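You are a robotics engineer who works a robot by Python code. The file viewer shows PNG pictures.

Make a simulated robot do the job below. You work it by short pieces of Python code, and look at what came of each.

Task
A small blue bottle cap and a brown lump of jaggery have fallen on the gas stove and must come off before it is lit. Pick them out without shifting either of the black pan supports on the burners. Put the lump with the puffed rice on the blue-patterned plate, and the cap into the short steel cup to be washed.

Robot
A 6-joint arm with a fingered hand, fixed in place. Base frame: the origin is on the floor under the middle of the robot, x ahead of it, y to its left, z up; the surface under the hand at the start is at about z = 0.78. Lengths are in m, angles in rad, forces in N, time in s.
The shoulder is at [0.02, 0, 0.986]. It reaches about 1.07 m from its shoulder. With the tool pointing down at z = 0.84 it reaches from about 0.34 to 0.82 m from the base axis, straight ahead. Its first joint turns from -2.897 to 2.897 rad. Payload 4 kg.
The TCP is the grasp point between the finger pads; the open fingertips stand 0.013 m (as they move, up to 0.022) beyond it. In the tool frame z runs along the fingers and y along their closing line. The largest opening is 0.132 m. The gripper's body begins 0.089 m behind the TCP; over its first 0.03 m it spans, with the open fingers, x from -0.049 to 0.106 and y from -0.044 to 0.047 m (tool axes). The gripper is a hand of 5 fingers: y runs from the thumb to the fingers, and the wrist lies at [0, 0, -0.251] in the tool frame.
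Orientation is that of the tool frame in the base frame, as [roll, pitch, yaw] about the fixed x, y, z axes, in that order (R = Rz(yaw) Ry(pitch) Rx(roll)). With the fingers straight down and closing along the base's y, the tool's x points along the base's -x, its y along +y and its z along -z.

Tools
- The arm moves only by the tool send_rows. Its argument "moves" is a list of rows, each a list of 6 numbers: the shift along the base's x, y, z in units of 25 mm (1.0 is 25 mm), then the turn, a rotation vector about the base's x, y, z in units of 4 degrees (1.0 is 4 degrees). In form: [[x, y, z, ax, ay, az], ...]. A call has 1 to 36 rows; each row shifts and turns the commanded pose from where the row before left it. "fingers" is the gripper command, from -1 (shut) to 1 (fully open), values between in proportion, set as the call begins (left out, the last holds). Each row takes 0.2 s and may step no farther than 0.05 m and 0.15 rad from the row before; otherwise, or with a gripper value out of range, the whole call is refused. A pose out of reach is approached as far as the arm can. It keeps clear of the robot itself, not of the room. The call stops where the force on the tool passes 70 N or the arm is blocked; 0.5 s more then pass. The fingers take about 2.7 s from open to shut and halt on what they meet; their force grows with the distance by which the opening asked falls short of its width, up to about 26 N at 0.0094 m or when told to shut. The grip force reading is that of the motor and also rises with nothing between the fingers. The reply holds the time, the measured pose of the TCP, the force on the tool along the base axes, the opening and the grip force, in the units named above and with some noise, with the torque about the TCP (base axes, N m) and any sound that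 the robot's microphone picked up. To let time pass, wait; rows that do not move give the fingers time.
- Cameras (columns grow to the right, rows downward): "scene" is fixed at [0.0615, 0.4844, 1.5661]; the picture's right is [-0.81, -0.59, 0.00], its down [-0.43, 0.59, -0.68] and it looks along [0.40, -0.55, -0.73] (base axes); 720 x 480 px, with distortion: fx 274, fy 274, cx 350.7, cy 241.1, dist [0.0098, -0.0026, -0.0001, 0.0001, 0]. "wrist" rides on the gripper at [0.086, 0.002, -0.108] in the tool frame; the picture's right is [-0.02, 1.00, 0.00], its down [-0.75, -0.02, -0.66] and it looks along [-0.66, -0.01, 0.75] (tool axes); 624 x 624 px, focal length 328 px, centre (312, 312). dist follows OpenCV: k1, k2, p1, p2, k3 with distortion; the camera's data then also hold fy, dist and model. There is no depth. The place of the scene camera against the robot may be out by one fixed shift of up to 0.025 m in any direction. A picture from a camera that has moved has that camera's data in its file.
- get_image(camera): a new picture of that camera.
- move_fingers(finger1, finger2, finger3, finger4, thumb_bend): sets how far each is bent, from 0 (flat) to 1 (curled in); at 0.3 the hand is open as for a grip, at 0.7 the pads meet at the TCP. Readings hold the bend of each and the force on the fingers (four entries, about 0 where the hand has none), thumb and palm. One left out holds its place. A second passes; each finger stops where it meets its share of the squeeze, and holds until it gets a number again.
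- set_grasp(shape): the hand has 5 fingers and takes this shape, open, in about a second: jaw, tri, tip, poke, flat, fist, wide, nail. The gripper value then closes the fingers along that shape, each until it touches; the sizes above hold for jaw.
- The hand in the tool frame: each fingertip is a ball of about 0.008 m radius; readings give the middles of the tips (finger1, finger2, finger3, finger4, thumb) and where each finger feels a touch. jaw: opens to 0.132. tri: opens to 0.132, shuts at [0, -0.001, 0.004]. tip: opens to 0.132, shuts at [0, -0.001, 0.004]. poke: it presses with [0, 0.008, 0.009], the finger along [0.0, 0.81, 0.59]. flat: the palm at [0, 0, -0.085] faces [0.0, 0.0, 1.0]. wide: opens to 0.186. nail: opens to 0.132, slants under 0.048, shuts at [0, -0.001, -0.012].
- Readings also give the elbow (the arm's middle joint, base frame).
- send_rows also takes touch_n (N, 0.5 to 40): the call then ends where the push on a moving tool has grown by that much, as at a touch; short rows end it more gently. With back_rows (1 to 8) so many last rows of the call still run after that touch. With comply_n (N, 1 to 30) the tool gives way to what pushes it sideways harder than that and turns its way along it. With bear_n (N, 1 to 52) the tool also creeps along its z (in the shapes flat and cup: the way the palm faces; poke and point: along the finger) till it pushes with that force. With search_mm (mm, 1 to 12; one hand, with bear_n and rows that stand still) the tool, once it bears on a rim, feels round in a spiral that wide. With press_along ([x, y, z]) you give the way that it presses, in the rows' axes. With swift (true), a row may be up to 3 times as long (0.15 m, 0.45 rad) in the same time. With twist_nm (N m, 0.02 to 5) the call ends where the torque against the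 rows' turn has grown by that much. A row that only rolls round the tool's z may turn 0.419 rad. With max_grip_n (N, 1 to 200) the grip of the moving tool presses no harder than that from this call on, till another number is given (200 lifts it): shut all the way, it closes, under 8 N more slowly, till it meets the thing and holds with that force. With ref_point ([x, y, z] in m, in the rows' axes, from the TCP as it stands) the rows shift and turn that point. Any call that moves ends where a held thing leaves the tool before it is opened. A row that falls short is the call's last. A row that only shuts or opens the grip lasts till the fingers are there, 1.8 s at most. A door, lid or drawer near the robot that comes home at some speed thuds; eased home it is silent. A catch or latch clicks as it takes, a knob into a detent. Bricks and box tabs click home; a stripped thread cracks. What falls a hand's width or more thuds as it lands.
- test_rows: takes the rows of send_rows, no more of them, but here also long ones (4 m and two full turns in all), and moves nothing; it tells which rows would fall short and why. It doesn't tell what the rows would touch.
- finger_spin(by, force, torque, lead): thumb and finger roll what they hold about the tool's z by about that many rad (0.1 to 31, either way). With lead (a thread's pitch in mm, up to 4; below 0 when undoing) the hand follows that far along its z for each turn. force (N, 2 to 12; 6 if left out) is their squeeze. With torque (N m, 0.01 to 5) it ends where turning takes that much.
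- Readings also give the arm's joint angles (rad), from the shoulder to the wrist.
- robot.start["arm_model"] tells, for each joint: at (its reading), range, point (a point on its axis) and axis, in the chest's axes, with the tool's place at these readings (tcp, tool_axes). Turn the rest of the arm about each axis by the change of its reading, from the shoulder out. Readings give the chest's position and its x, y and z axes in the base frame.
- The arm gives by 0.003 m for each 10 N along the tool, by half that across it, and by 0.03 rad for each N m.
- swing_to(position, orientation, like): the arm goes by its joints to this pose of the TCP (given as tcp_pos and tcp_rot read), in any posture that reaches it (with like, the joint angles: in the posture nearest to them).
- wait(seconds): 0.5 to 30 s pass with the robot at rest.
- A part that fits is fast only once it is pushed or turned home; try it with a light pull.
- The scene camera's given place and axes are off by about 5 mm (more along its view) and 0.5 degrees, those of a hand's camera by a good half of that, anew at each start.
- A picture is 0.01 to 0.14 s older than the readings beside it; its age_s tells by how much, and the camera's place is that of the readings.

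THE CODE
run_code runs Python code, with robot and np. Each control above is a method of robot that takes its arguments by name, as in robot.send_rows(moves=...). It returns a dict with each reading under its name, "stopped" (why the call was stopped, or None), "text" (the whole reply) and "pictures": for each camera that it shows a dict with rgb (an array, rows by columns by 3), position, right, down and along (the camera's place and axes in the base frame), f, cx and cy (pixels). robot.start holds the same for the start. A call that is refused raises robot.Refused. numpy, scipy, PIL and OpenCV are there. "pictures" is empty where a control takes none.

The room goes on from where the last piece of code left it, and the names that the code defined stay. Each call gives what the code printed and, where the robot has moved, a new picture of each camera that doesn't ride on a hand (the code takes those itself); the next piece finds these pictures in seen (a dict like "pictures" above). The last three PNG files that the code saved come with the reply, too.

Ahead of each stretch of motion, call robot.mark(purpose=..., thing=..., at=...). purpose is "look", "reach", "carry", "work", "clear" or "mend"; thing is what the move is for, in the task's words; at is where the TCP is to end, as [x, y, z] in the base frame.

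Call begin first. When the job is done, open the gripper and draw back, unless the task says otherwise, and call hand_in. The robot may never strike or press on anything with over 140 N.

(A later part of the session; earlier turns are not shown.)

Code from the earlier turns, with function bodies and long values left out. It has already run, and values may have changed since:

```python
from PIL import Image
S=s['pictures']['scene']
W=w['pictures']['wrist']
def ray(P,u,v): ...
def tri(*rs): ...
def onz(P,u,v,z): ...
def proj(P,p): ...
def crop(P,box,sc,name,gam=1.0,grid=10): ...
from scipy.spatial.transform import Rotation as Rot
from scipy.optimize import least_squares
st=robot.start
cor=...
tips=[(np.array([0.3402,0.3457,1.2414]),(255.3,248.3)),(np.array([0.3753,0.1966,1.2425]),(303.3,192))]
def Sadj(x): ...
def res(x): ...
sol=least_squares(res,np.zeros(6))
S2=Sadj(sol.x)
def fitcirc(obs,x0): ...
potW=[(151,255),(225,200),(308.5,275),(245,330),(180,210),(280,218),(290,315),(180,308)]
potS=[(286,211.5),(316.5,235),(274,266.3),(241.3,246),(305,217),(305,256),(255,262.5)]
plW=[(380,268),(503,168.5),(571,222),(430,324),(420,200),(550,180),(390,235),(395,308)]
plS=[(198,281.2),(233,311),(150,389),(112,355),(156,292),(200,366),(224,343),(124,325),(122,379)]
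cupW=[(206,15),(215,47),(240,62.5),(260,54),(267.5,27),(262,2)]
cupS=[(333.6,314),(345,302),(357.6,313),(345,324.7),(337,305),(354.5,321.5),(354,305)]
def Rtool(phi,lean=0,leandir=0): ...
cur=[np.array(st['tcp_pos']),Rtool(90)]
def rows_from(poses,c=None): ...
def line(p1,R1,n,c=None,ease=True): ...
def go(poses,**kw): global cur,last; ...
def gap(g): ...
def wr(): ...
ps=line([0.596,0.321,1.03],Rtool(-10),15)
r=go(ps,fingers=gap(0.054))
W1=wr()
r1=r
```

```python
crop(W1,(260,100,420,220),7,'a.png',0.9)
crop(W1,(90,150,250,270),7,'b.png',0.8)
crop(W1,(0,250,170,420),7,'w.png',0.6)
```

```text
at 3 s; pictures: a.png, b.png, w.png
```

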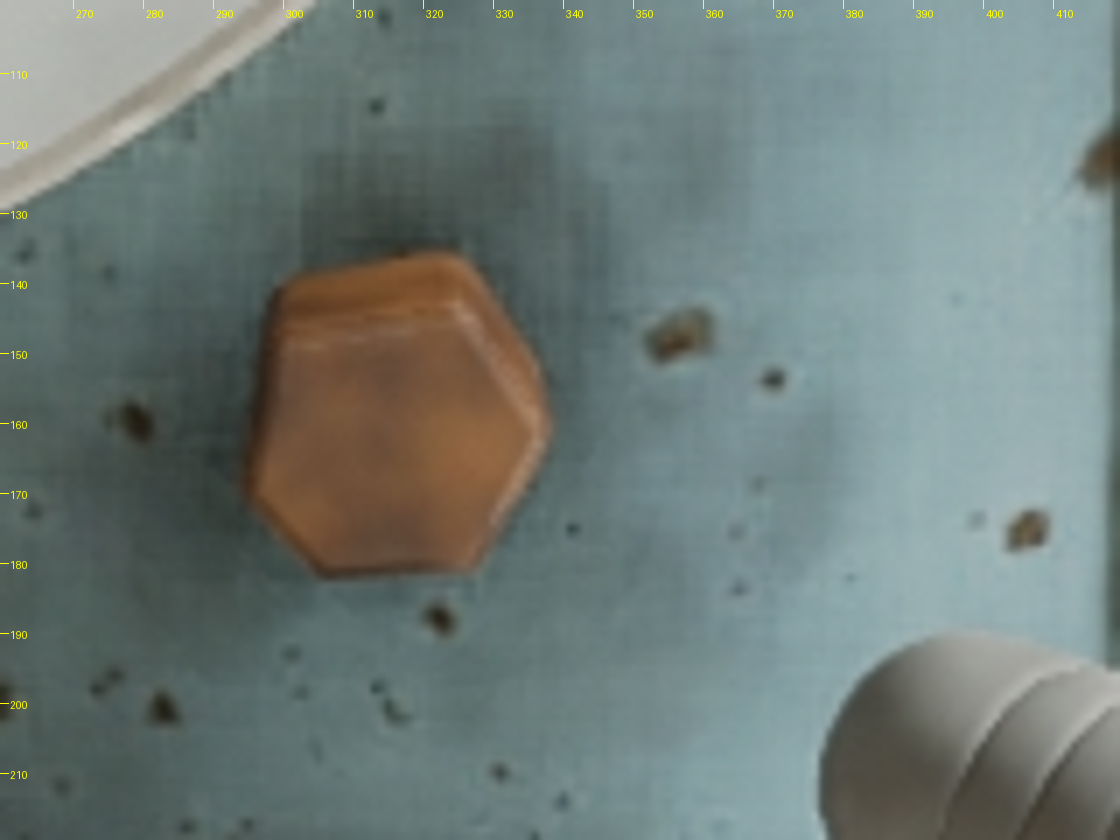

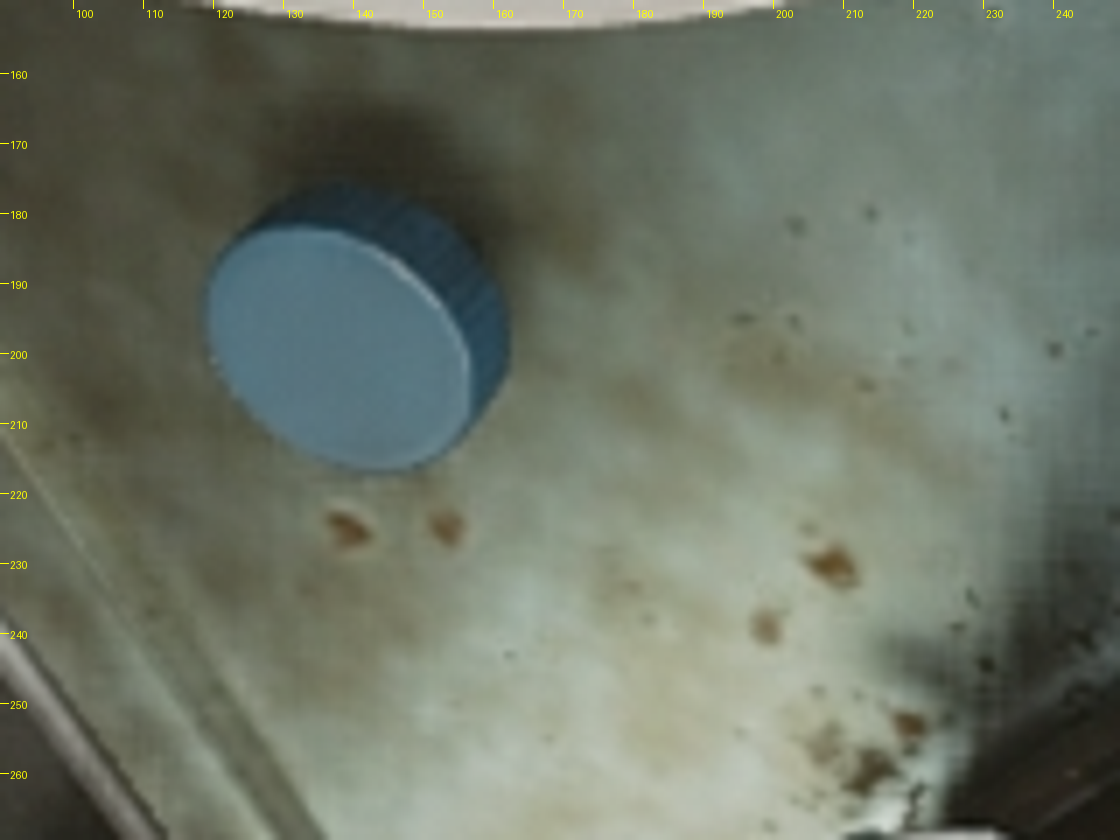

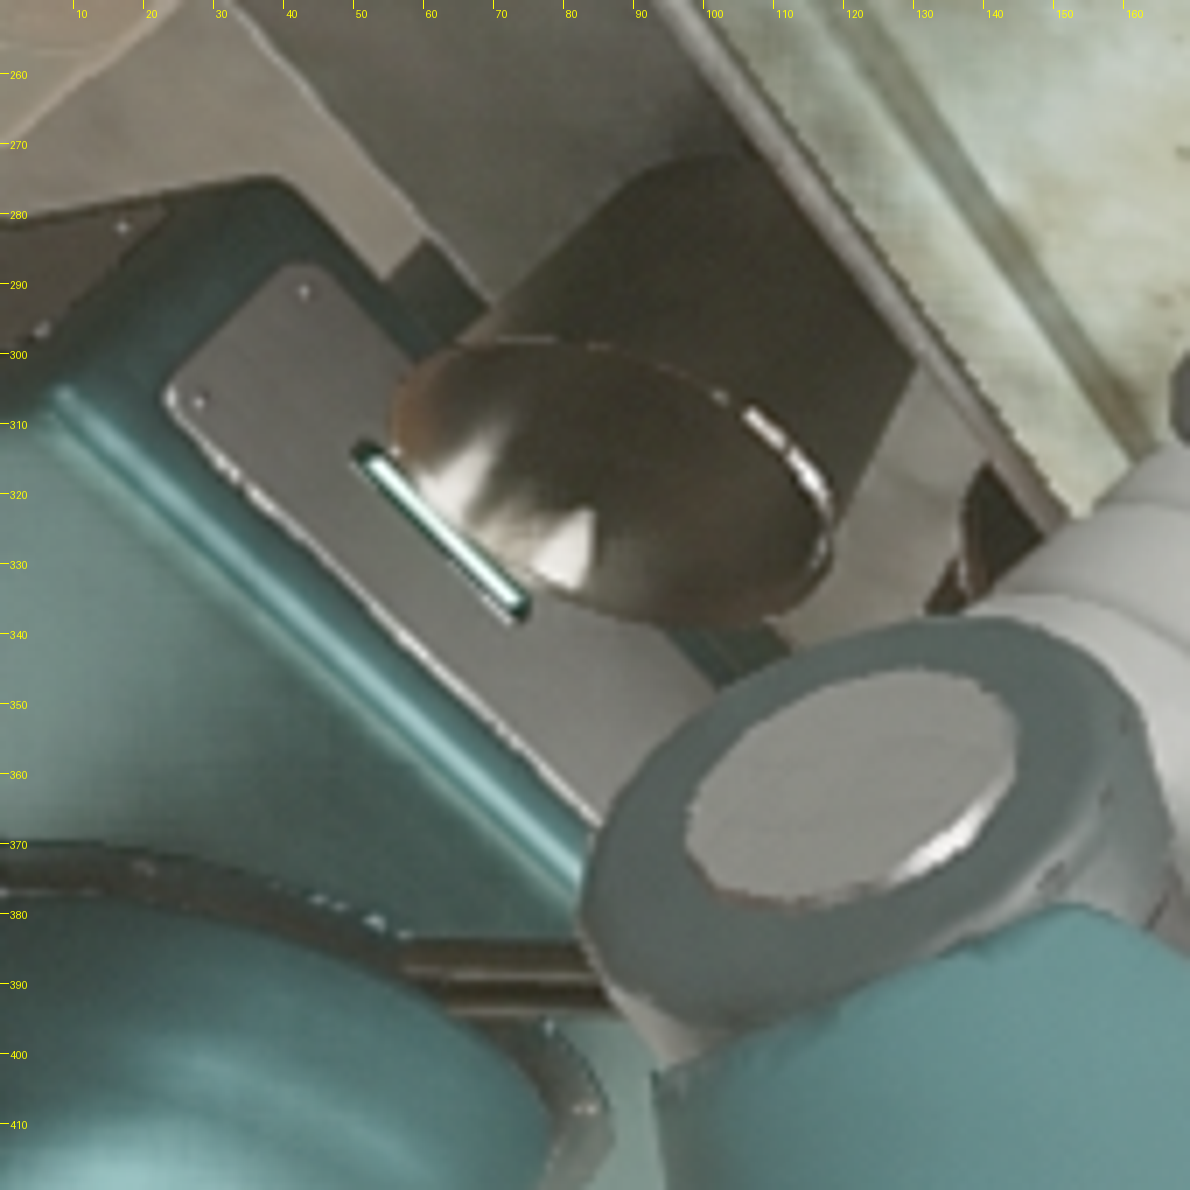

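```python
c2={'cap':((348.1,173.4),(137.8,199.3)),'s1':((329.5,156),(139,225)),'s2':((328,165.7),(153.3,224.8)),'s3':((317.7,198),(208.5,230.3)),'s4':((312.8,190),(199,239)),
's5':((346.2,243.6),(279,159.5)),'s6':((328.6,259.4),(322.3,188)),'s7':((326.3,241.4),(283,200.7)),'s8':((326.3,291),(406.3,175)),'s9':((342.8,274),(356.7,147.5)),
'lumpv':((343.5,271.8),(337,160.5)),'p1':((386,270.5),(223,120)),'p2':((401,266.7),(203,61)),'p3':((421,208.7),(6,85)),'p4':((429.5,217.5),(17,31)),
'rod2':((211,39),(57,387)),'rod1':((199,36),(63,392.5))}
for k,(a,b) in c2.items():print(k,tri(ray(W,*a),ray(W1,*b)))
potW1=[(305,308),(240,320),(365,317),(305,453.5),(183,385),(230,436),(400,425)]
plW1=[(0,105),(80,141),(165,153.5),(250,134),(320,88),(383,0)]
print('pot',fitcirc([(W,potW),(W1,potW1)],[.55,.17,.95,.1]))
print('plate',fitcirc([(W,plW),(W1,plW1)],[.55,.5,.95,.12]))
cupW1=[(55.5,308),(74,297.7),(100,304.5),(118.5,326),(100,339),(78,334.5),(113,336)]
print('cup',fitcirc([(W,cupW),(W1,cupW1)],[.29,.19,.86,.035]))
print('cup3',fitcirc([(W,cupW),(W1,cupW1),(S2,cupS)],[.29,.19,.86,.035]))
for z in(0.88,):
  L=np.array([onz(W1,u,v,z) for u,v in [(299.5,147),(325,143),(337.5,160.5),(327,181),(305.5,182),(295,169)]]);print(L.round(4),L.mean(0))
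capW1=[(118.7,194),(133,181.7),(147,187),(156.6,205),(143,217),(126,209)]
capW=[(337.2,174),(348.5,162.3),(358.8,172),(347,184.5)]
print('cap',fitcirc([(W,capW),(W1,capW1)],[.45,.32,.876,.015]))
```

```text
cap (array([0.4484, 0.3238, 0.8722]), [0.0024, 0.0024])
s1 (array([0.4283, 0.2975, 0.8588]), [0.0023, 0.0023])
s2 (array([0.4414, 0.2954, 0.859 ]), [0.0022, 0.0022])
s3 (array([0.4886, 0.2801, 0.8583]), [0.0023, 0.0023])
s4 (array([0.4761, 0.273 , 0.858 ]), [0.0025, 0.0025])
s5 (array([0.569 , 0.3279, 0.8577]), [0.0022, 0.0022])
s6 (array([0.5995, 0.2983, 0.8574]), [0.0024, 0.0024])
s7 (array([0.5638, 0.294 , 0.8577]), [0.0024, 0.0024])
s8 (array([0.6708, 0.2949, 0.8555]), [0.0025, 0.0025])
s9 (array([0.6317, 0.3247, 0.8569]), [0.0022, 0.0022])
lumpv (array([0.6146, 0.3237, 0.875 ]), [0.002, 0.002])
p1 (array([0.5607, 0.3777, 0.9534]), [0.0016, 0.0016])
p2 (array([0.5588, 0.4009, 0.9472]), [0.0019, 0.0019])
p3 (array([0.4674, 0.4102, 0.9537]), [0.0017, 0.0017])
p4 (array([0.4827, 0.4263, 0.9472]), [0.0019, 0.0019])
rod2 (array([0.2964, 0.1758, 0.9339]), [0.0023, 0.0023])
rod1 (array([0.2938, 0.1643, 0.9326]), [0.0024, 0.0024])
pot (array([0.5563, 0.1537, 0.964 , 0.1099]), np.float64(0.0047))
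plate (array([0.5478, 0.4952, 0.9524, 0.1279]), np.float64(0.0009))
cup (array([0.2857, 0.1869, 0.8393, 0.0357]), np.float64(0.0032))
cup3 (array([0.288 , 0.1864, 0.8414, 0.0355]), np.float64(0.0044))
[[0.5882 0.3415 0.88  ]
 [0.6067 0.3406 0.88  ]
 [0.6139 0.327  0.88  ]
 [0.6038 0.3137 0.88  ]
 [0.5873 0.3161 0.88  ]
 [0.5815 0.3271 0.88  ]] [0.59690315 0.32767256 0.88      ]
cap (array([0.4486, 0.3238, 0.8727, 0.0153]), np.float64(0.0024))
at 3 s; pictures: none, as the robot has not moved
```

```python
from PIL import ImageDraw
def Rof(r):return Rot.from_euler('xyz',r['tcp_rot']).as_matrix()
def sil(P,c,rad,n=60):
    d=c-P['position'];D=np.linalg.norm(d);d=d/D;a=np.cross(d,[0.3,0.5,0.8]);a/=np.linalg.norm(a);b=np.cross(d,a)
    t=np.tan(np.arcsin(rad/D));return np.array([proj(P,P['position']+d+t*(a*np.cos(s)+b*np.sin(s))) for s in np.linspace(0,2*np.pi,n)])
def overlay(P,curves,box,sc,name,gam=0.9):
    crop(P,box,sc,name,gam,10 if sc>3 else 50);im=Image.open(name);d=ImageDraw.Draw(im)
    for c in curves:
        for u,v in c:
            X,Y=(u-box[0]+.5)*sc,(v-box[1]+.5)*sc;d.ellipse([X-1,Y-1,X+1,Y+1],fill='red')
    im.save(name)
T=[np.array(r1['tcp_pos'])+Rof(r1)@np.array(t) for t in r1['fingertips']]
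overlay(W1,[sil(W1,t,0.008) for t in T],(340,180,460,370),6,'a.png')
overlay(W1,[sil(W1,t,0.008) for t in T],(170,250,270,350),8,'b.png')
for P,r in((W,st),(W1,r1)):
    R=Rof(r);print(R.T@(P['position']-r['tcp_pos']),R.T@P['right'],R.T@P['down'],R.T@P['along'])
```

```text
[ 0.08659874  0.00221533 -0.10799871] [-0.02059253  0.99978744  0.00119253] [-0.75159122 -0.01465458 -0.6595088 ] [-0.65939176 -0.01453623  0.75159152]
[ 0.08617422  0.00080921 -0.10795786] [-0.01937966  0.99981963  0.00225051] [-0.75127946 -0.0131279  -0.65987088] [-0.65959227 -0.01449893  0.75136002]
at 3 s; pictures: a.png, b.png
```

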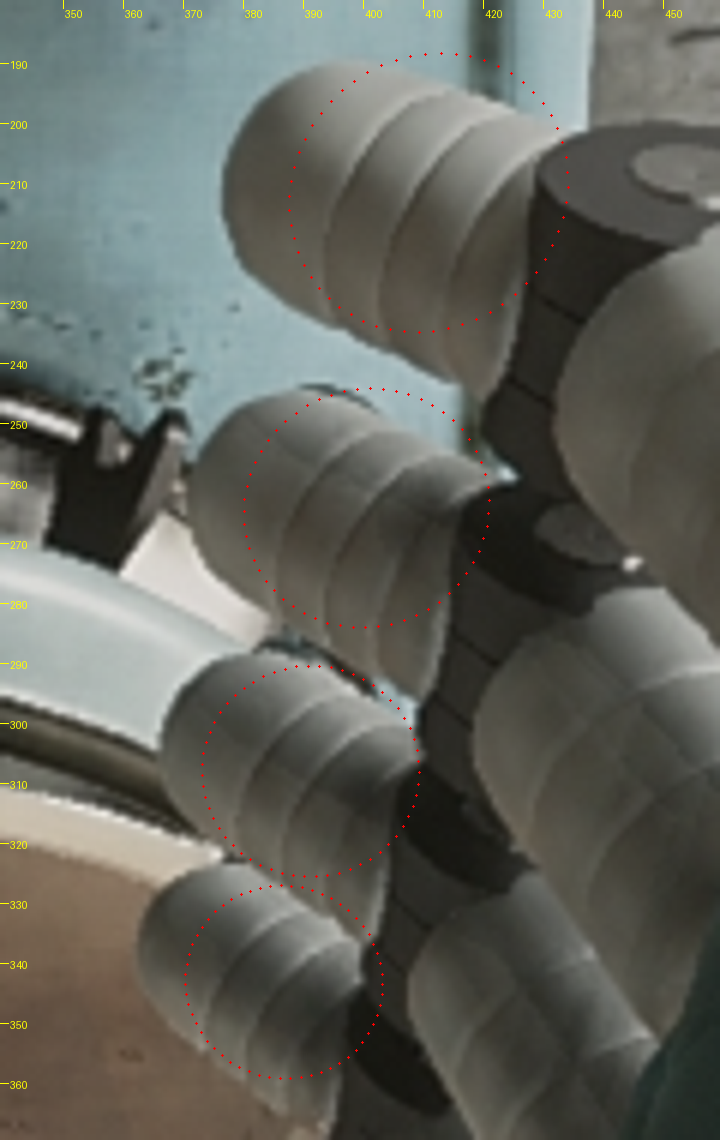

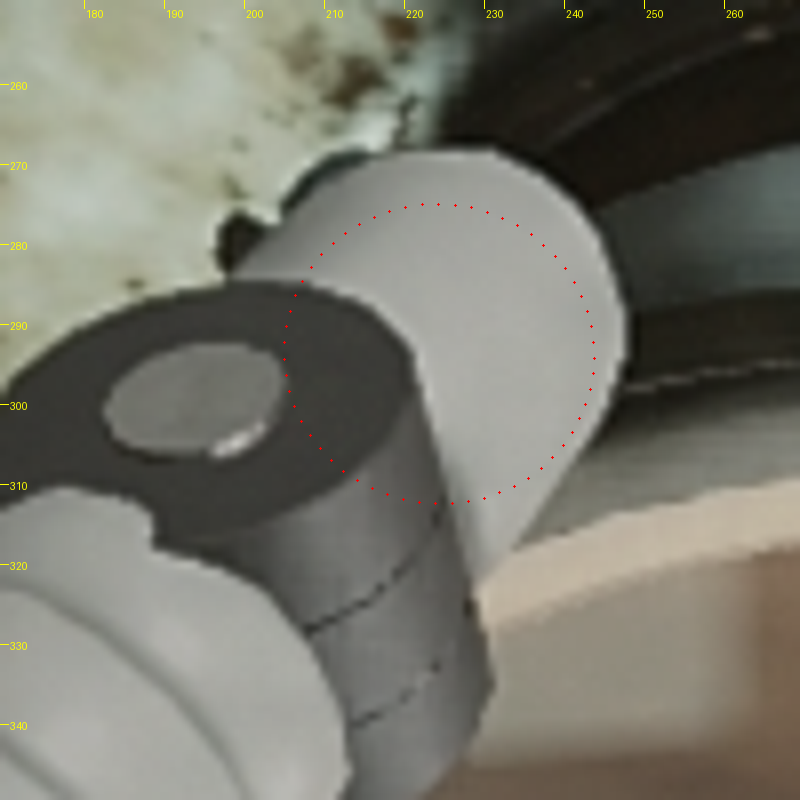

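```python
r=go(line([0.598,0.3245,0.902],Rtool(-10),8))
W2=wr();r2=r
crop(W2,(0,0,624,624),2,'w.png',0.8,50)
crop(W2,(230,170,420,340),6,'a.png',0.9)
```

```text
t: 5.4
tcp_pos: [0.5986, 0.3244, 0.9005]
tcp_rot: [3.141, 0.007, 1.402]
contact_force: [0.2, 0.2, -0.5]
moment: [0.01, -0.01, -0.02]
finger_gap: 0.0541
gripper_force: 0.1
shape: jaw
bend: [0.54, 0.54, 0.54, 0.54, 0.53]
finger forces: [0.1, 0.1, 0.0, 0.0, 0.1, 0.1]
fingertips: [[0.0346, 0.0351, 0.0047], [0.0122, 0.035, 0.0049], [-0.0117, 0.0347, 0.0055], [-0.0344, 0.0356, 0.005], [0.0002, -0.0385, 0.0025]]
joint angles: [-0.515, 0.731, 0.0, 1.365, 0.009, 1.047, 0.677]
elbow: [0.3114, 0.1625, 1.2961]
joints allow a turn about the tool's z of: [2.269, -3.665]
chest position: [0.0003, -0.0004, 0.9856]
chest axes: [[1.0, 0.0, 0.0], [0.0, 1.0, 0.0], [0.0, 0.0, 1.0]]
at 5 s; pictures: scene, w.png, a.png
```

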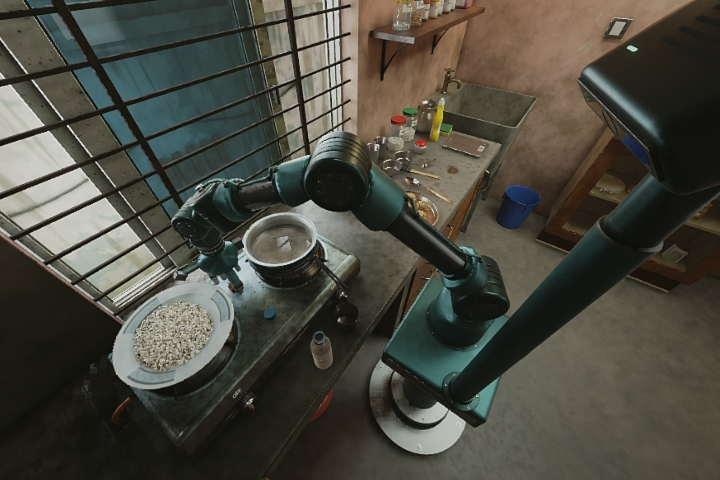

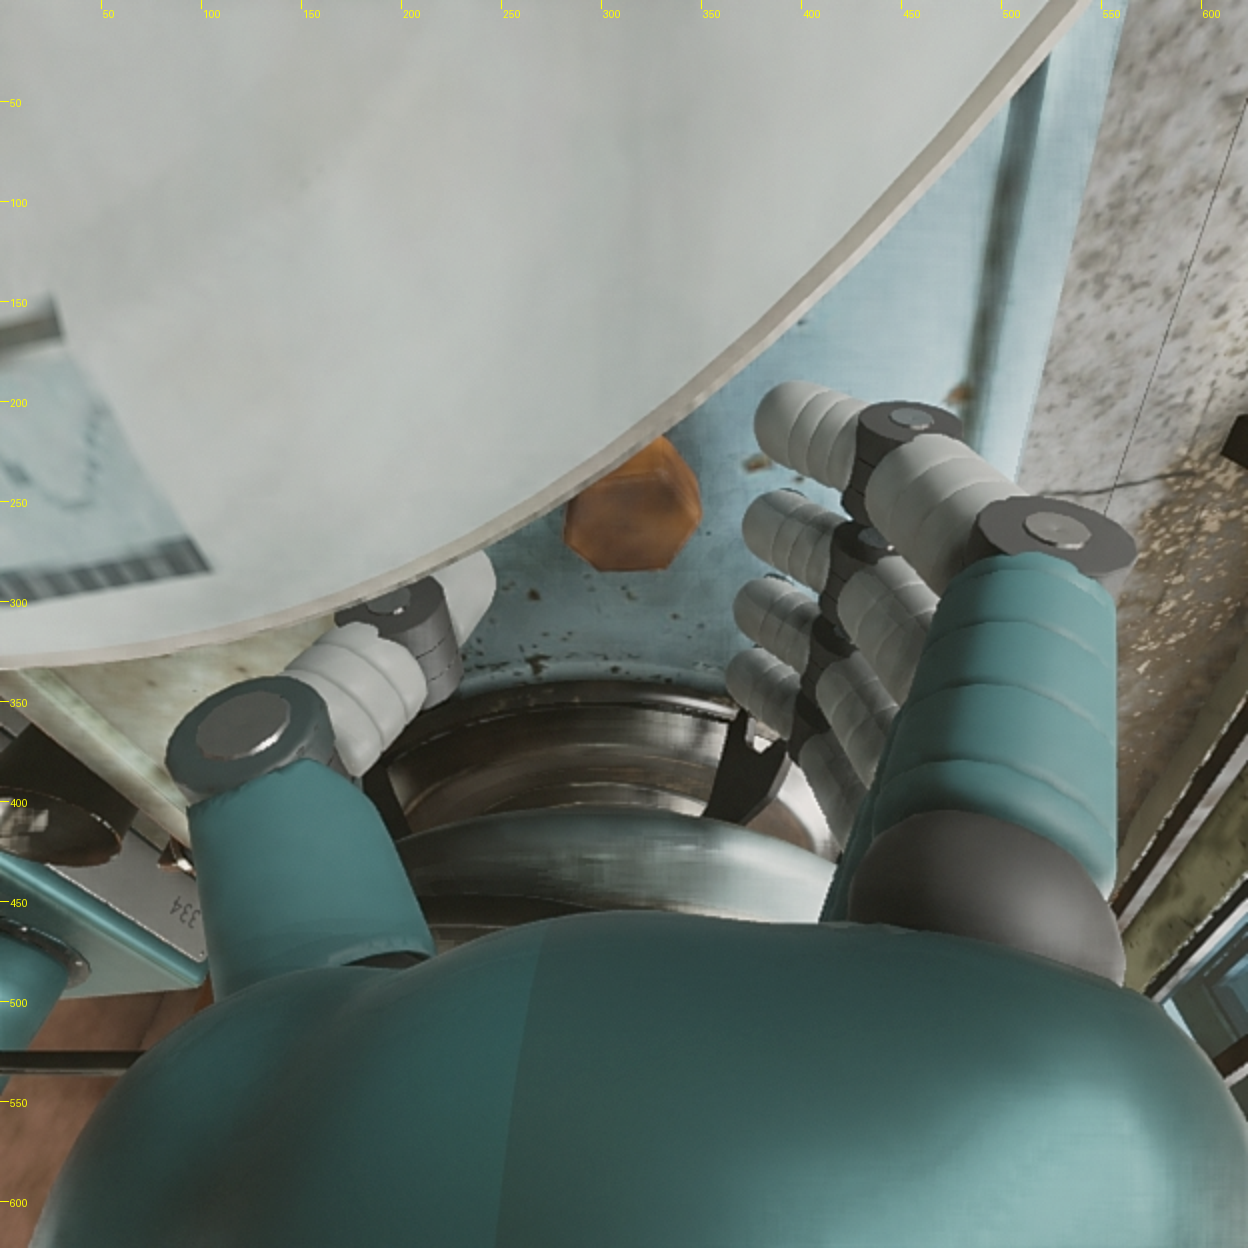

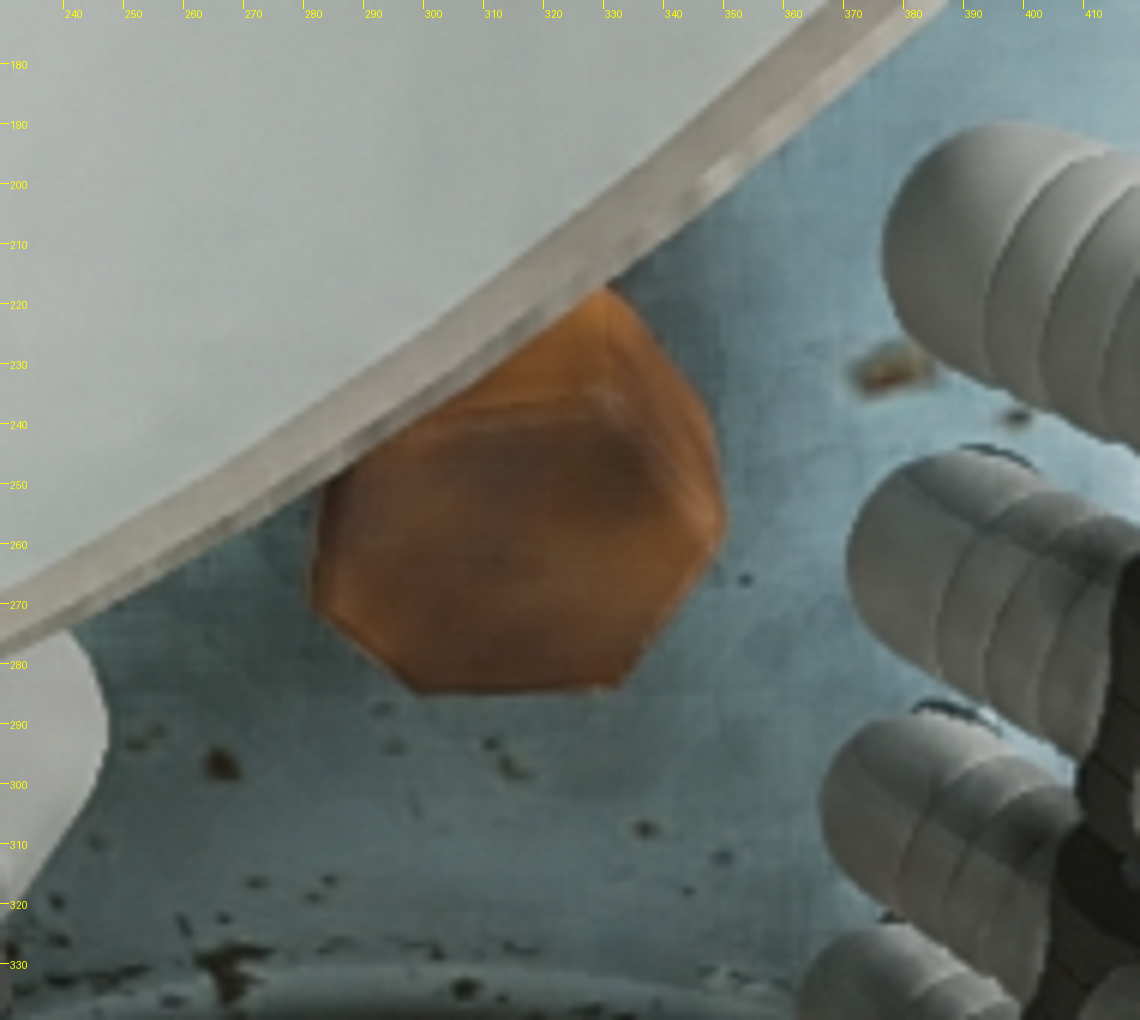

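```python
obs={k:{0:a,1:b} for k,(a,b) in c2.items()}
obs['s7'][2]=(266.3,297);obs['s9'][2]=(378,231);obs['lumpv'][2]=(348.5,257);obs['p1'][2]=(100,276);obs['p2'][2]=(27,160)
obs['t1']={1:(341.3,175),2:(353.6,266)};obs['t2']={1:(370,153.6),2:(399,239)};obs['t3']={1:(331,210),2:(337,307.7)}
obs['lv4']={1:(326.5,181.3),2:(332.5,283.7)};obs['lv5']={1:(305.5,182),2:(299,285)};obs['lv6']={1:(295,169),2:(281.5,270.5)}
obs['bar']={0:(308.5,320)}
del obs['bar']
views=[W,W1,W2]
def adj(P,m,e=np.zeros(6)):
    C=np.c_[P['right'],P['down'],P['along']];Q=dict(P)
    Q['position']=P['position']+C@m[:3]+e[:3];C=Rot.from_rotvec(e[3:]).as_matrix()@C@Rot.from_rotvec(m[3:6]).as_matrix()
    Q['right'],Q['down'],Q['along']=C.T;return Q
def bundle():
    keys=list(obs);n=len(views)
    X0=np.array([tri(*[ray(views[i],*uv) for i,uv in obs[k].items()])[0] for k in keys])
    def f(x):
        m=x[:6];E=x[6:6+6*n].reshape(n,6);X=x[6+6*n:].reshape(-1,3);V=[adj(views[i],m,E[i]) for i in range(n)];r=[]
        for k,p in zip(keys,X):
            for i,uv in obs[k].items():r+=list((proj(V[i],p)-uv)/(0.5 if k[0] in 'stc' else 1.5))
        zs=np.array([p[2] for k,p in zip(keys,X) if k[0] in 'st']);r+=list((zs-zs.mean())/0.0004)
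        return np.r_[r,m[:3]/0.002,m[3:]/0.005,(E[:,:3]/0.0005).ravel(),(E[:,3:]/0.001).ravel()]
    s=least_squares(f,np.r_[np.zeros(6+6*n),X0.ravel()],x_scale=0.001);x=s.x
    print('mount',x[:6].round(4),'cost',s.cost)
    X=dict(zip(keys,x[6+6*n:].reshape(-1,3)))
    return x[:6],[adj(views[i],x[:6],x[6+6*i:12+6*i]) for i in range(n)],X
m,V,X=bundle()
for k in X:print(k,X[k].round(4))
L=np.array([onz(V[1],u,v,X['lumpv'][2]) for u,v in [(299.5,147),(325,143),(337.5,160.5),(327,181),(305.5,182),(295,169)]]);print(L.round(4),L.mean(0))
plW2=[(0,333),(150,310),(250,270),(330,216),(450,110),(547,0)]
print('plate',fitcirc([(V[0],plW),(V[1],plW1),(V[2],plW2)],[.55,.5,.95,.12]))
print('pot',fitcirc([(V[0],potW),(V[1],potW1)],[.55,.17,.95,.1]))
print('cup',fitcirc([(V[0],cupW),(V[1],cupW1)],[.29,.19,.86,.035]))
print('cap',fitcirc([(V[0],capW),(V[1],capW1)],[.45,.32,.876,.015]))
```

```text
mount [ 0.0011 -0.0013 -0.0012 -0.0026  0.0037  0.0025] cost 4.8180874335855695
cap [0.4494 0.3253 0.8704]
s1 [0.4293 0.2989 0.857 ]
s2 [0.4424 0.2966 0.857 ]
s3 [0.49   0.2815 0.857 ]
s4 [0.4774 0.2745 0.8569]
s5 [0.5706 0.3295 0.857 ]
s6 [0.6011 0.3    0.857 ]
s7 [0.5654 0.2957 0.857 ]
s8 [0.6718 0.2972 0.8569]
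s9 [0.6331 0.3264 0.857 ]
lumpv [0.6162 0.3254 0.8749]
p1 [0.5619 0.3791 0.9502]
p2 [0.5602 0.4022 0.9455]
p3 [0.468  0.412  0.9518]
p4 [0.4834 0.4284 0.9451]
rod2 [0.2967 0.1767 0.9323]
rod1 [0.2942 0.1652 0.931 ]
t1 [0.6186 0.3077 0.857 ]
t2 [0.6433 0.3198 0.857 ]
t3 [0.6054 0.2792 0.8569]
lv4 [0.6063 0.3116 0.8753]
lv5 [0.5898 0.3145 0.8759]
lv6 [0.5841 0.3267 0.879 ]
[[0.5904 0.3401 0.8749]
 [0.6094 0.3391 0.8749]
 [0.6167 0.3253 0.8749]
 [0.6064 0.3117 0.8749]
 [0.5896 0.3142 0.8749]
 [0.5836 0.3254 0.8749]] [0.59933517 0.32595839 0.87486685]
plate (array([0.549 , 0.4981, 0.9528, 0.1294]), np.float64(0.0029))
pot (array([0.5566, 0.1555, 0.9648, 0.1098]), np.float64(0.0055))
cup (array([0.2869, 0.1882, 0.8386, 0.0357]), np.float64(0.0014))
cap (array([0.4496, 0.3251, 0.8709, 0.0152]), np.float64(0.0005))
at 5 s; pictures: none, as the robot has not moved
```

```python
r=go(line([0.600,0.3255,0.8735],Rtool(-10),4),touch_n=3)
if not r['stopped']:
    r=go([(cur[0],cur[1])],fingers=-1,max_grip_n=8)
W3=wr();crop(W3,(0,0,624,624),2,'w.png',0.8,50)
```

```text
t: 7.3
tcp_pos: [0.6004, 0.324, 0.8753]
tcp_rot: [3.139, 0.005, 1.4]
contact_force: [-0.7, -0.8, -0.1]
moment: [0.04, -0.02, 0.0]
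finger_gap: 0.054
gripper_force: 0.1
shape: jaw
bend: [0.54, 0.54, 0.54, 0.54, 0.53]
finger forces: [0.7, 0.2, 0.0, 0.0, 0.0, 0.0]
fingertips: [[0.0346, 0.0351, 0.0047], [0.0122, 0.035, 0.0049], [-0.0117, 0.0347, 0.0055], [-0.0344, 0.0356, 0.005], [-0.0001, -0.0369, 0.0027]]
touch: [[0.037, 0.0347, 0.0151], -, -, -, -]
joint angles: [-0.513, 0.761, 0.0, 1.381, 0.009, 1.0, 0.677]
elbow: [0.3166, 0.1668, 1.2896]
joints allow a turn about the tool's z of: [2.269, -3.665]
chest position: [0.0003, -0.0004, 0.9856]
chest axes: [[1.0, 0.0, 0.0], [0.0, 1.0, 0.0], [0.0, 0.0, 1.0]]
stopped in row 4: the force on the tool changed by as much as was asked; the commanded pose now lies on the row's line, as far along as the tool got
at 7 s; pictures: scene, w.png
```

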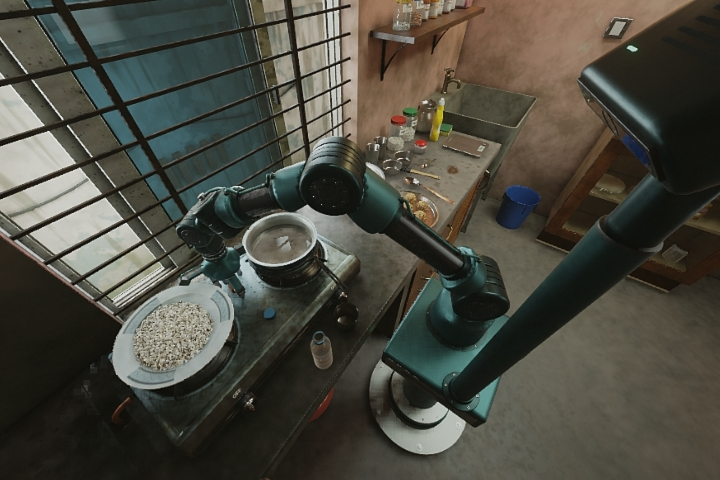

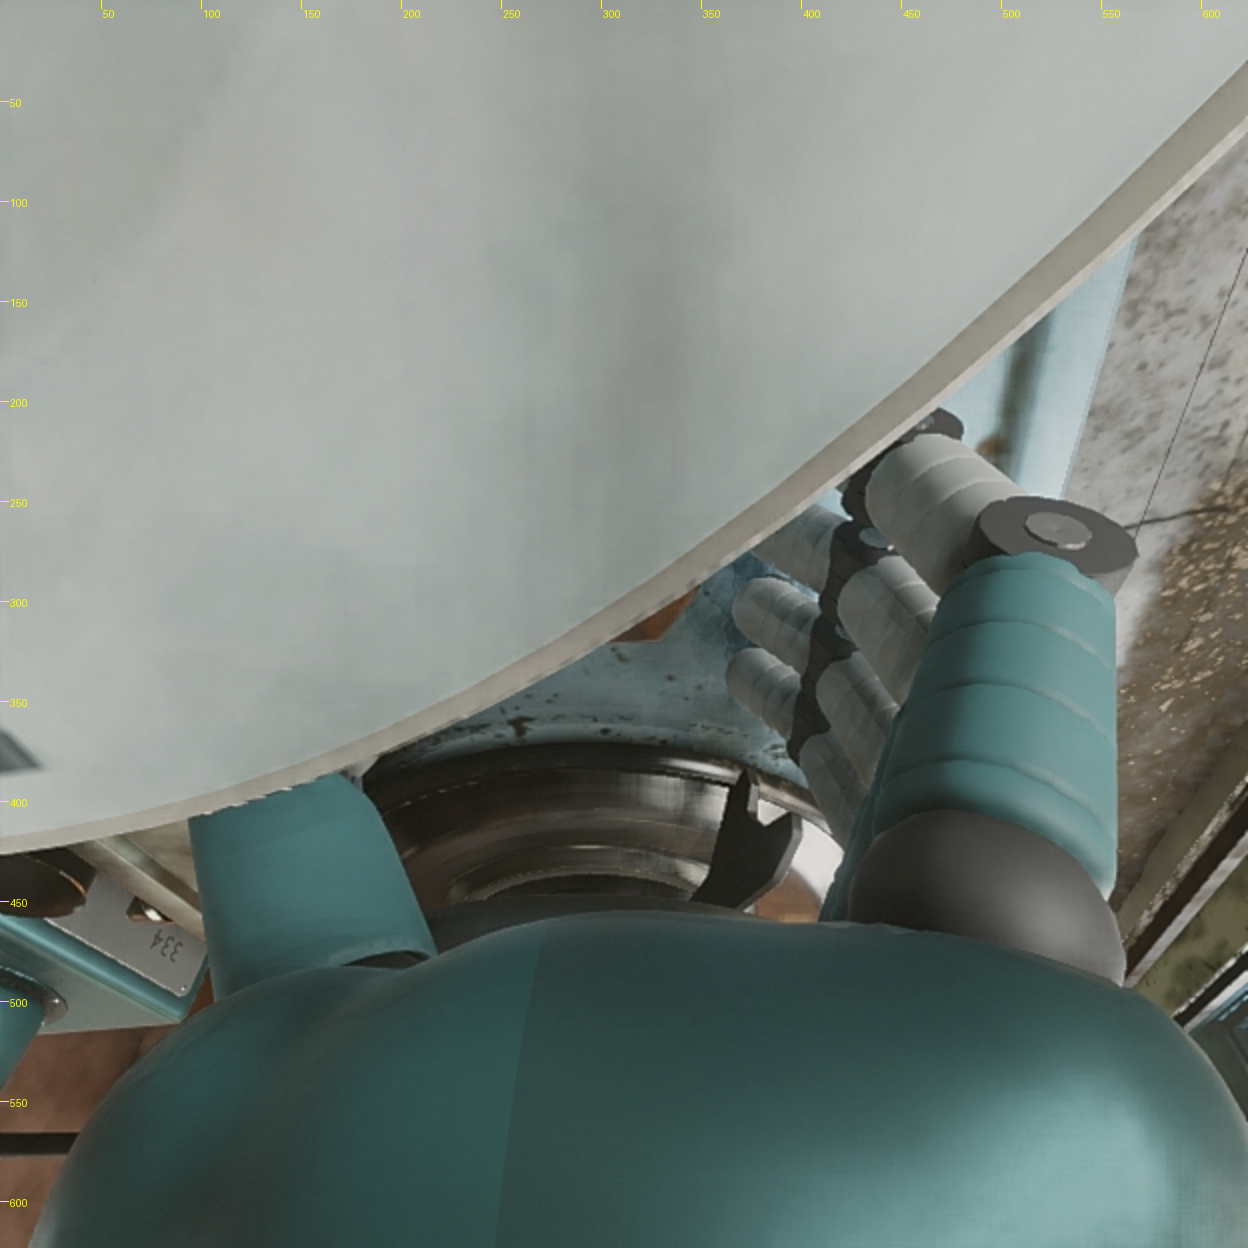

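```python
cur=[np.array([0.600,0.3254,0.8755]),Rtool(-10)]
p=cur[0]+[0,0,0.0015]
r=go([(p,cur[1]),(p,cur[1])],fingers=-1,max_grip_n=8)
W3=wr();crop(W3,(0,0,624,624),2,'w.png',0.8,50)
```

```text
t: 8.2
tcp_pos: [0.5986, 0.3264, 0.8782]
tcp_rot: [3.139, 0.007, 1.4]
contact_force: [0.3, -0.6, -1.0]
moment: [0.01, 0.02, 0.0]
finger_gap: 0.0385
gripper_force: 0.2
shape: jaw
bend: [0.59, 0.59, 0.59, 0.59, 0.58]
finger forces: [0.0, 0.0, 0.1, 0.0, 0.0, 0.0]
fingertips: [[0.0353, 0.0259, 0.0052], [0.0117, 0.0258, 0.0053], [-0.0119, 0.0253, 0.0052], [-0.0351, 0.026, 0.0052], [-0.0008, -0.0299, 0.0035]]
joint angles: [-0.515, 0.759, 0.0, 1.384, 0.009, 1.002, 0.677]
elbow: [0.3167, 0.1693, 1.289]
joints allow a turn about the tool's z of: [2.269, -3.665]
chest position: [0.0003, -0.0004, 0.9856]
chest axes: [[1.0, 0.0, 0.0], [0.0, 1.0, 0.0], [0.0, 0.0, 1.0]]
at 8 s; pictures: scene, w.png
```

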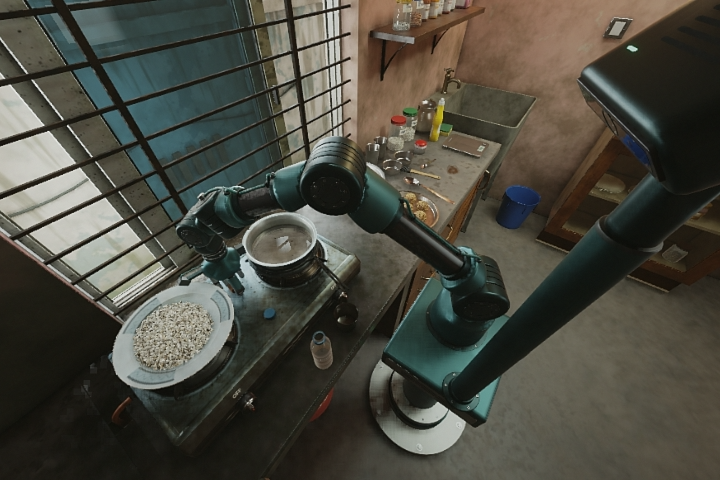

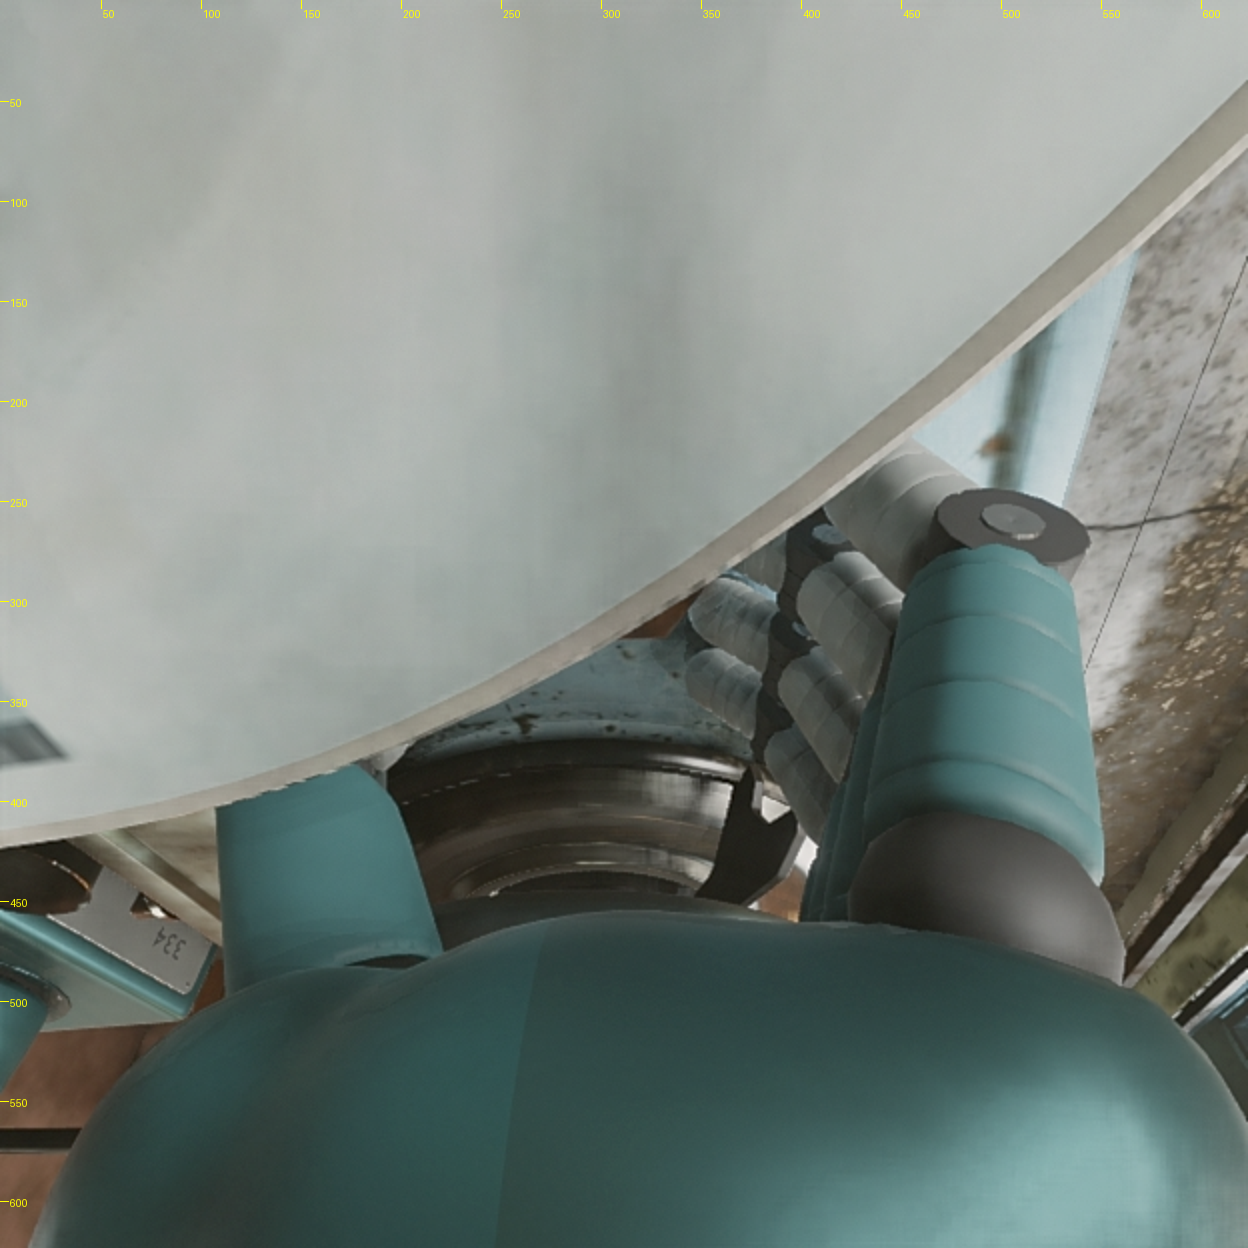

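```python
r=go([(cur[0],cur[1])]*2,fingers=-1)
W3=wr();crop(W3,(0,0,624,624),2,'w.png',0.8,50)
```

```text
t: 9.5
tcp_pos: [0.5986, 0.3264, 0.8782]
tcp_rot: [3.139, 0.007, 1.4]
contact_force: [-0.5, -0.2, -0.4]
mean force: [-0.18, 0.26, 0.29]
moment: [-0.01, -0.04, -0.01]
finger_gap: 0.0226
gripper_force: 0.1
shape: jaw
bend: [0.68, 0.61, 0.63, 0.7, 0.61]
finger forces: [0.0, 0.0, 0.1, 0.1, 0.2, 0.1]
fingertips: [[0.0349, 0.0117, 0.0054], [0.0109, 0.0222, 0.0048], [-0.0118, 0.0201, 0.0049], [-0.0352, 0.0072, 0.0051], [-0.0003, -0.026, 0.0023]]
joint angles: [-0.515, 0.757, 0.0, 1.384, 0.009, 1.002, 0.677]
elbow: [0.3167, 0.1693, 1.289]
joints allow a turn about the tool's z of: [2.269, -3.665]
chest position: [0.0003, -0.0004, 0.9856]
chest axes: [[1.0, 0.0, 0.0], [0.0, 1.0, 0.0], [0.0, 0.0, 1.0]]
at 9 s; pictures: scene, w.png
```

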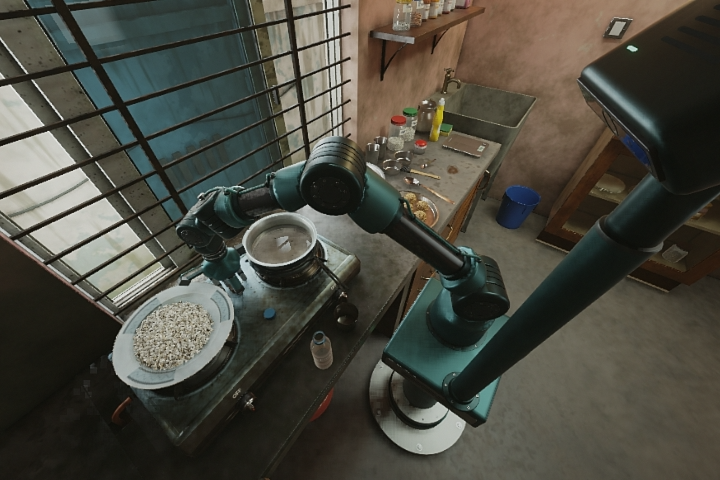

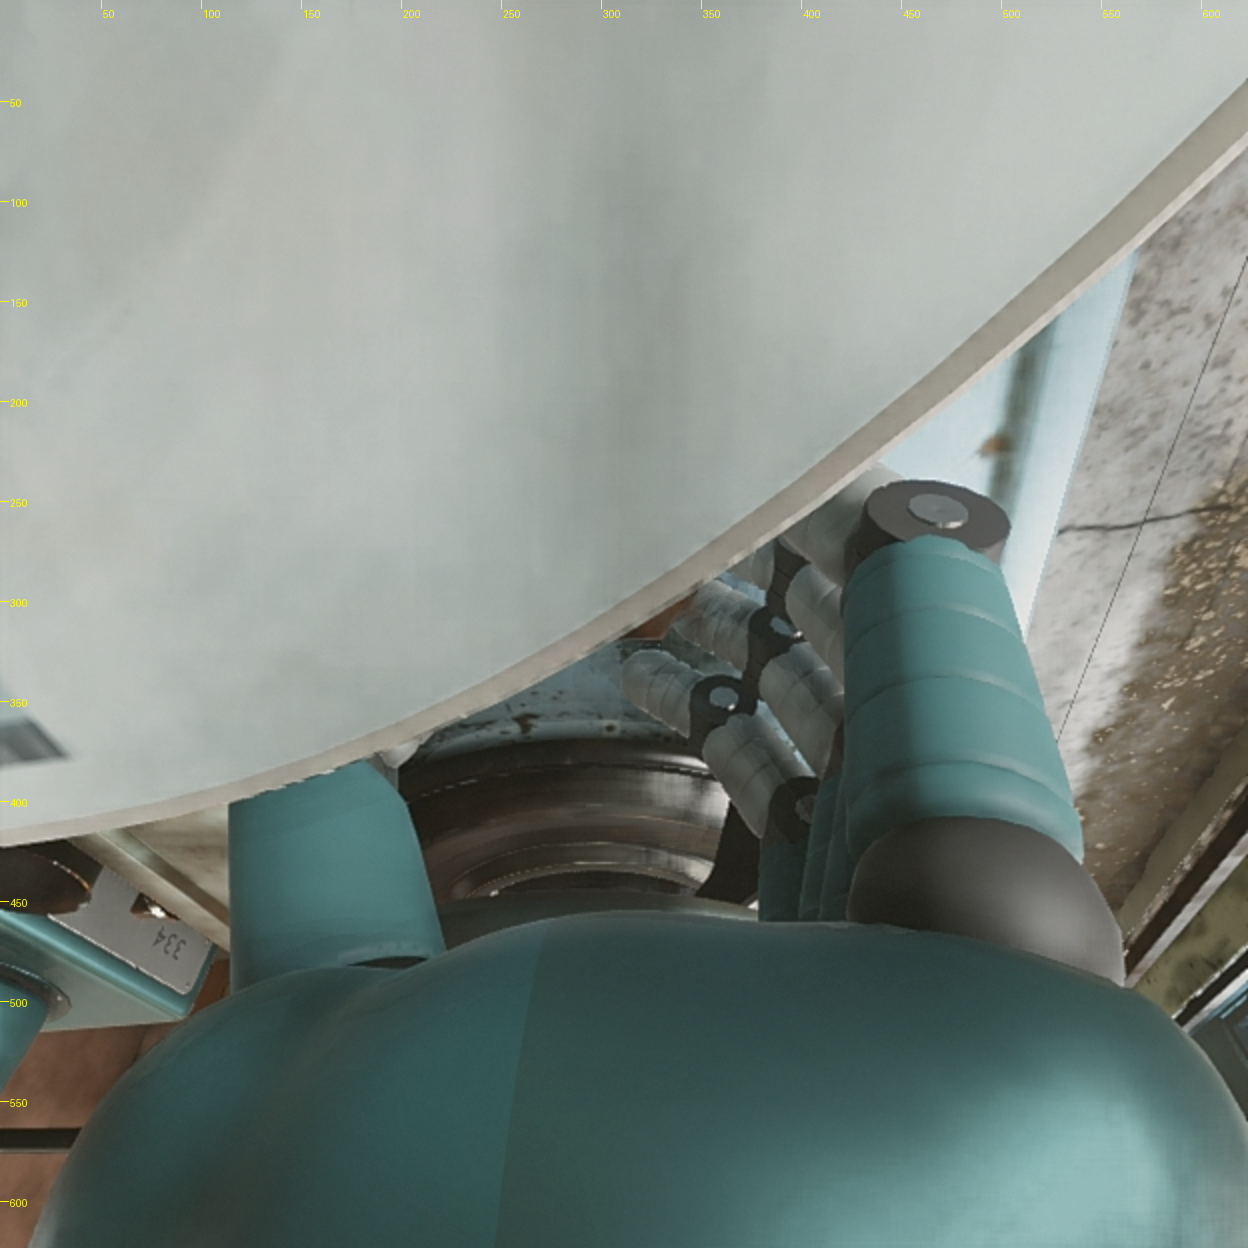

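```python
r=robot.wait(seconds=0.6);print(r['text'])
```

```text
t: 10.1
tcp_pos: [0.5986, 0.3264, 0.8782]
tcp_rot: [3.139, 0.007, 1.4]
contact_force: [0.2, 0.9, 0.9]
mean force: [0.33, 0.16, 0.02]
moment: [-0.02, -0.01, -0.04]
finger_gap: 0.0203
gripper_force: 8.2
shape: jaw
bend: [0.7, 0.61, 0.63, 0.71, 0.61]
finger forces: [0.1, 0.1, 0.2, 0.0, 0.5, 0.0]
fingertips: [[0.0344, 0.0086, 0.0054], [0.0109, 0.0222, 0.0048], [-0.0121, 0.0189, 0.0054], [-0.0354, 0.0041, 0.0049], [0.0, -0.0244, 0.0033]]
touch: [-, -, -, -, [-0.0017, -0.0164, 0.0035]]
joint angles: [-0.515, 0.759, 0.0, 1.384, 0.009, 1.002, 0.677]
elbow: [0.3167, 0.1693, 1.289]
chest position: [0.0003, -0.0004, 0.9856]
chest axes: [[1.0, 0.0, 0.0], [0.0, 1.0, 0.0], [0.0, 0.0, 1.0]]
at 10 s; pictures: scene
```

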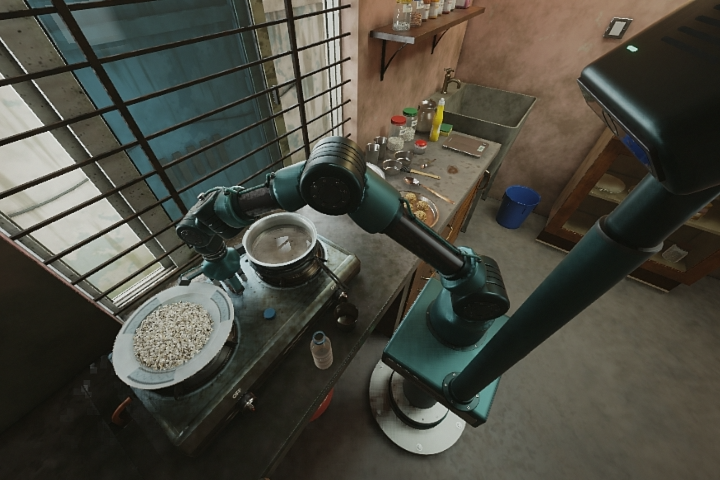

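```python
r=robot.wait(seconds=0.5);print(r['text'])
```

```text
t: 10.6
tcp_pos: [0.5985, 0.3264, 0.8782]
tcp_rot: [3.139, 0.007, 1.4]
contact_force: [0.5, -0.5, 0.7]
mean force: [-0.09, -0.17, 0.45]
moment: [0.01, 0.01, 0.01]
finger_gap: 0.0192
gripper_force: 7.2
shape: jaw
bend: [0.71, 0.62, 0.63, 0.73, 0.62]
finger forces: [0.0, 2.1, 2.4, 0.0, 4.7, 0.0]
fingertips: [[0.0352, 0.0057, 0.0035], [0.0109, 0.0222, 0.0048], [-0.0121, 0.0189, 0.0054], [-0.0348, 0.0011, 0.0043], [0.0002, -0.0228, 0.0014]]
touch: [-, [0.0082, 0.0173, 0.0054], [-0.0076, 0.0137, 0.0052], -, [-0.0021, -0.0145, 0.003]]
joint angles: [-0.515, 0.757, 0.0, 1.384, 0.009, 1.002, 0.677]
elbow: [0.3167, 0.1693, 1.289]
chest position: [0.0003, -0.0004, 0.9856]
chest axes: [[1.0, 0.0, 0.0], [0.0, 1.0, 0.0], [0.0, 0.0, 1.0]]
at 11 s; pictures: scene
```

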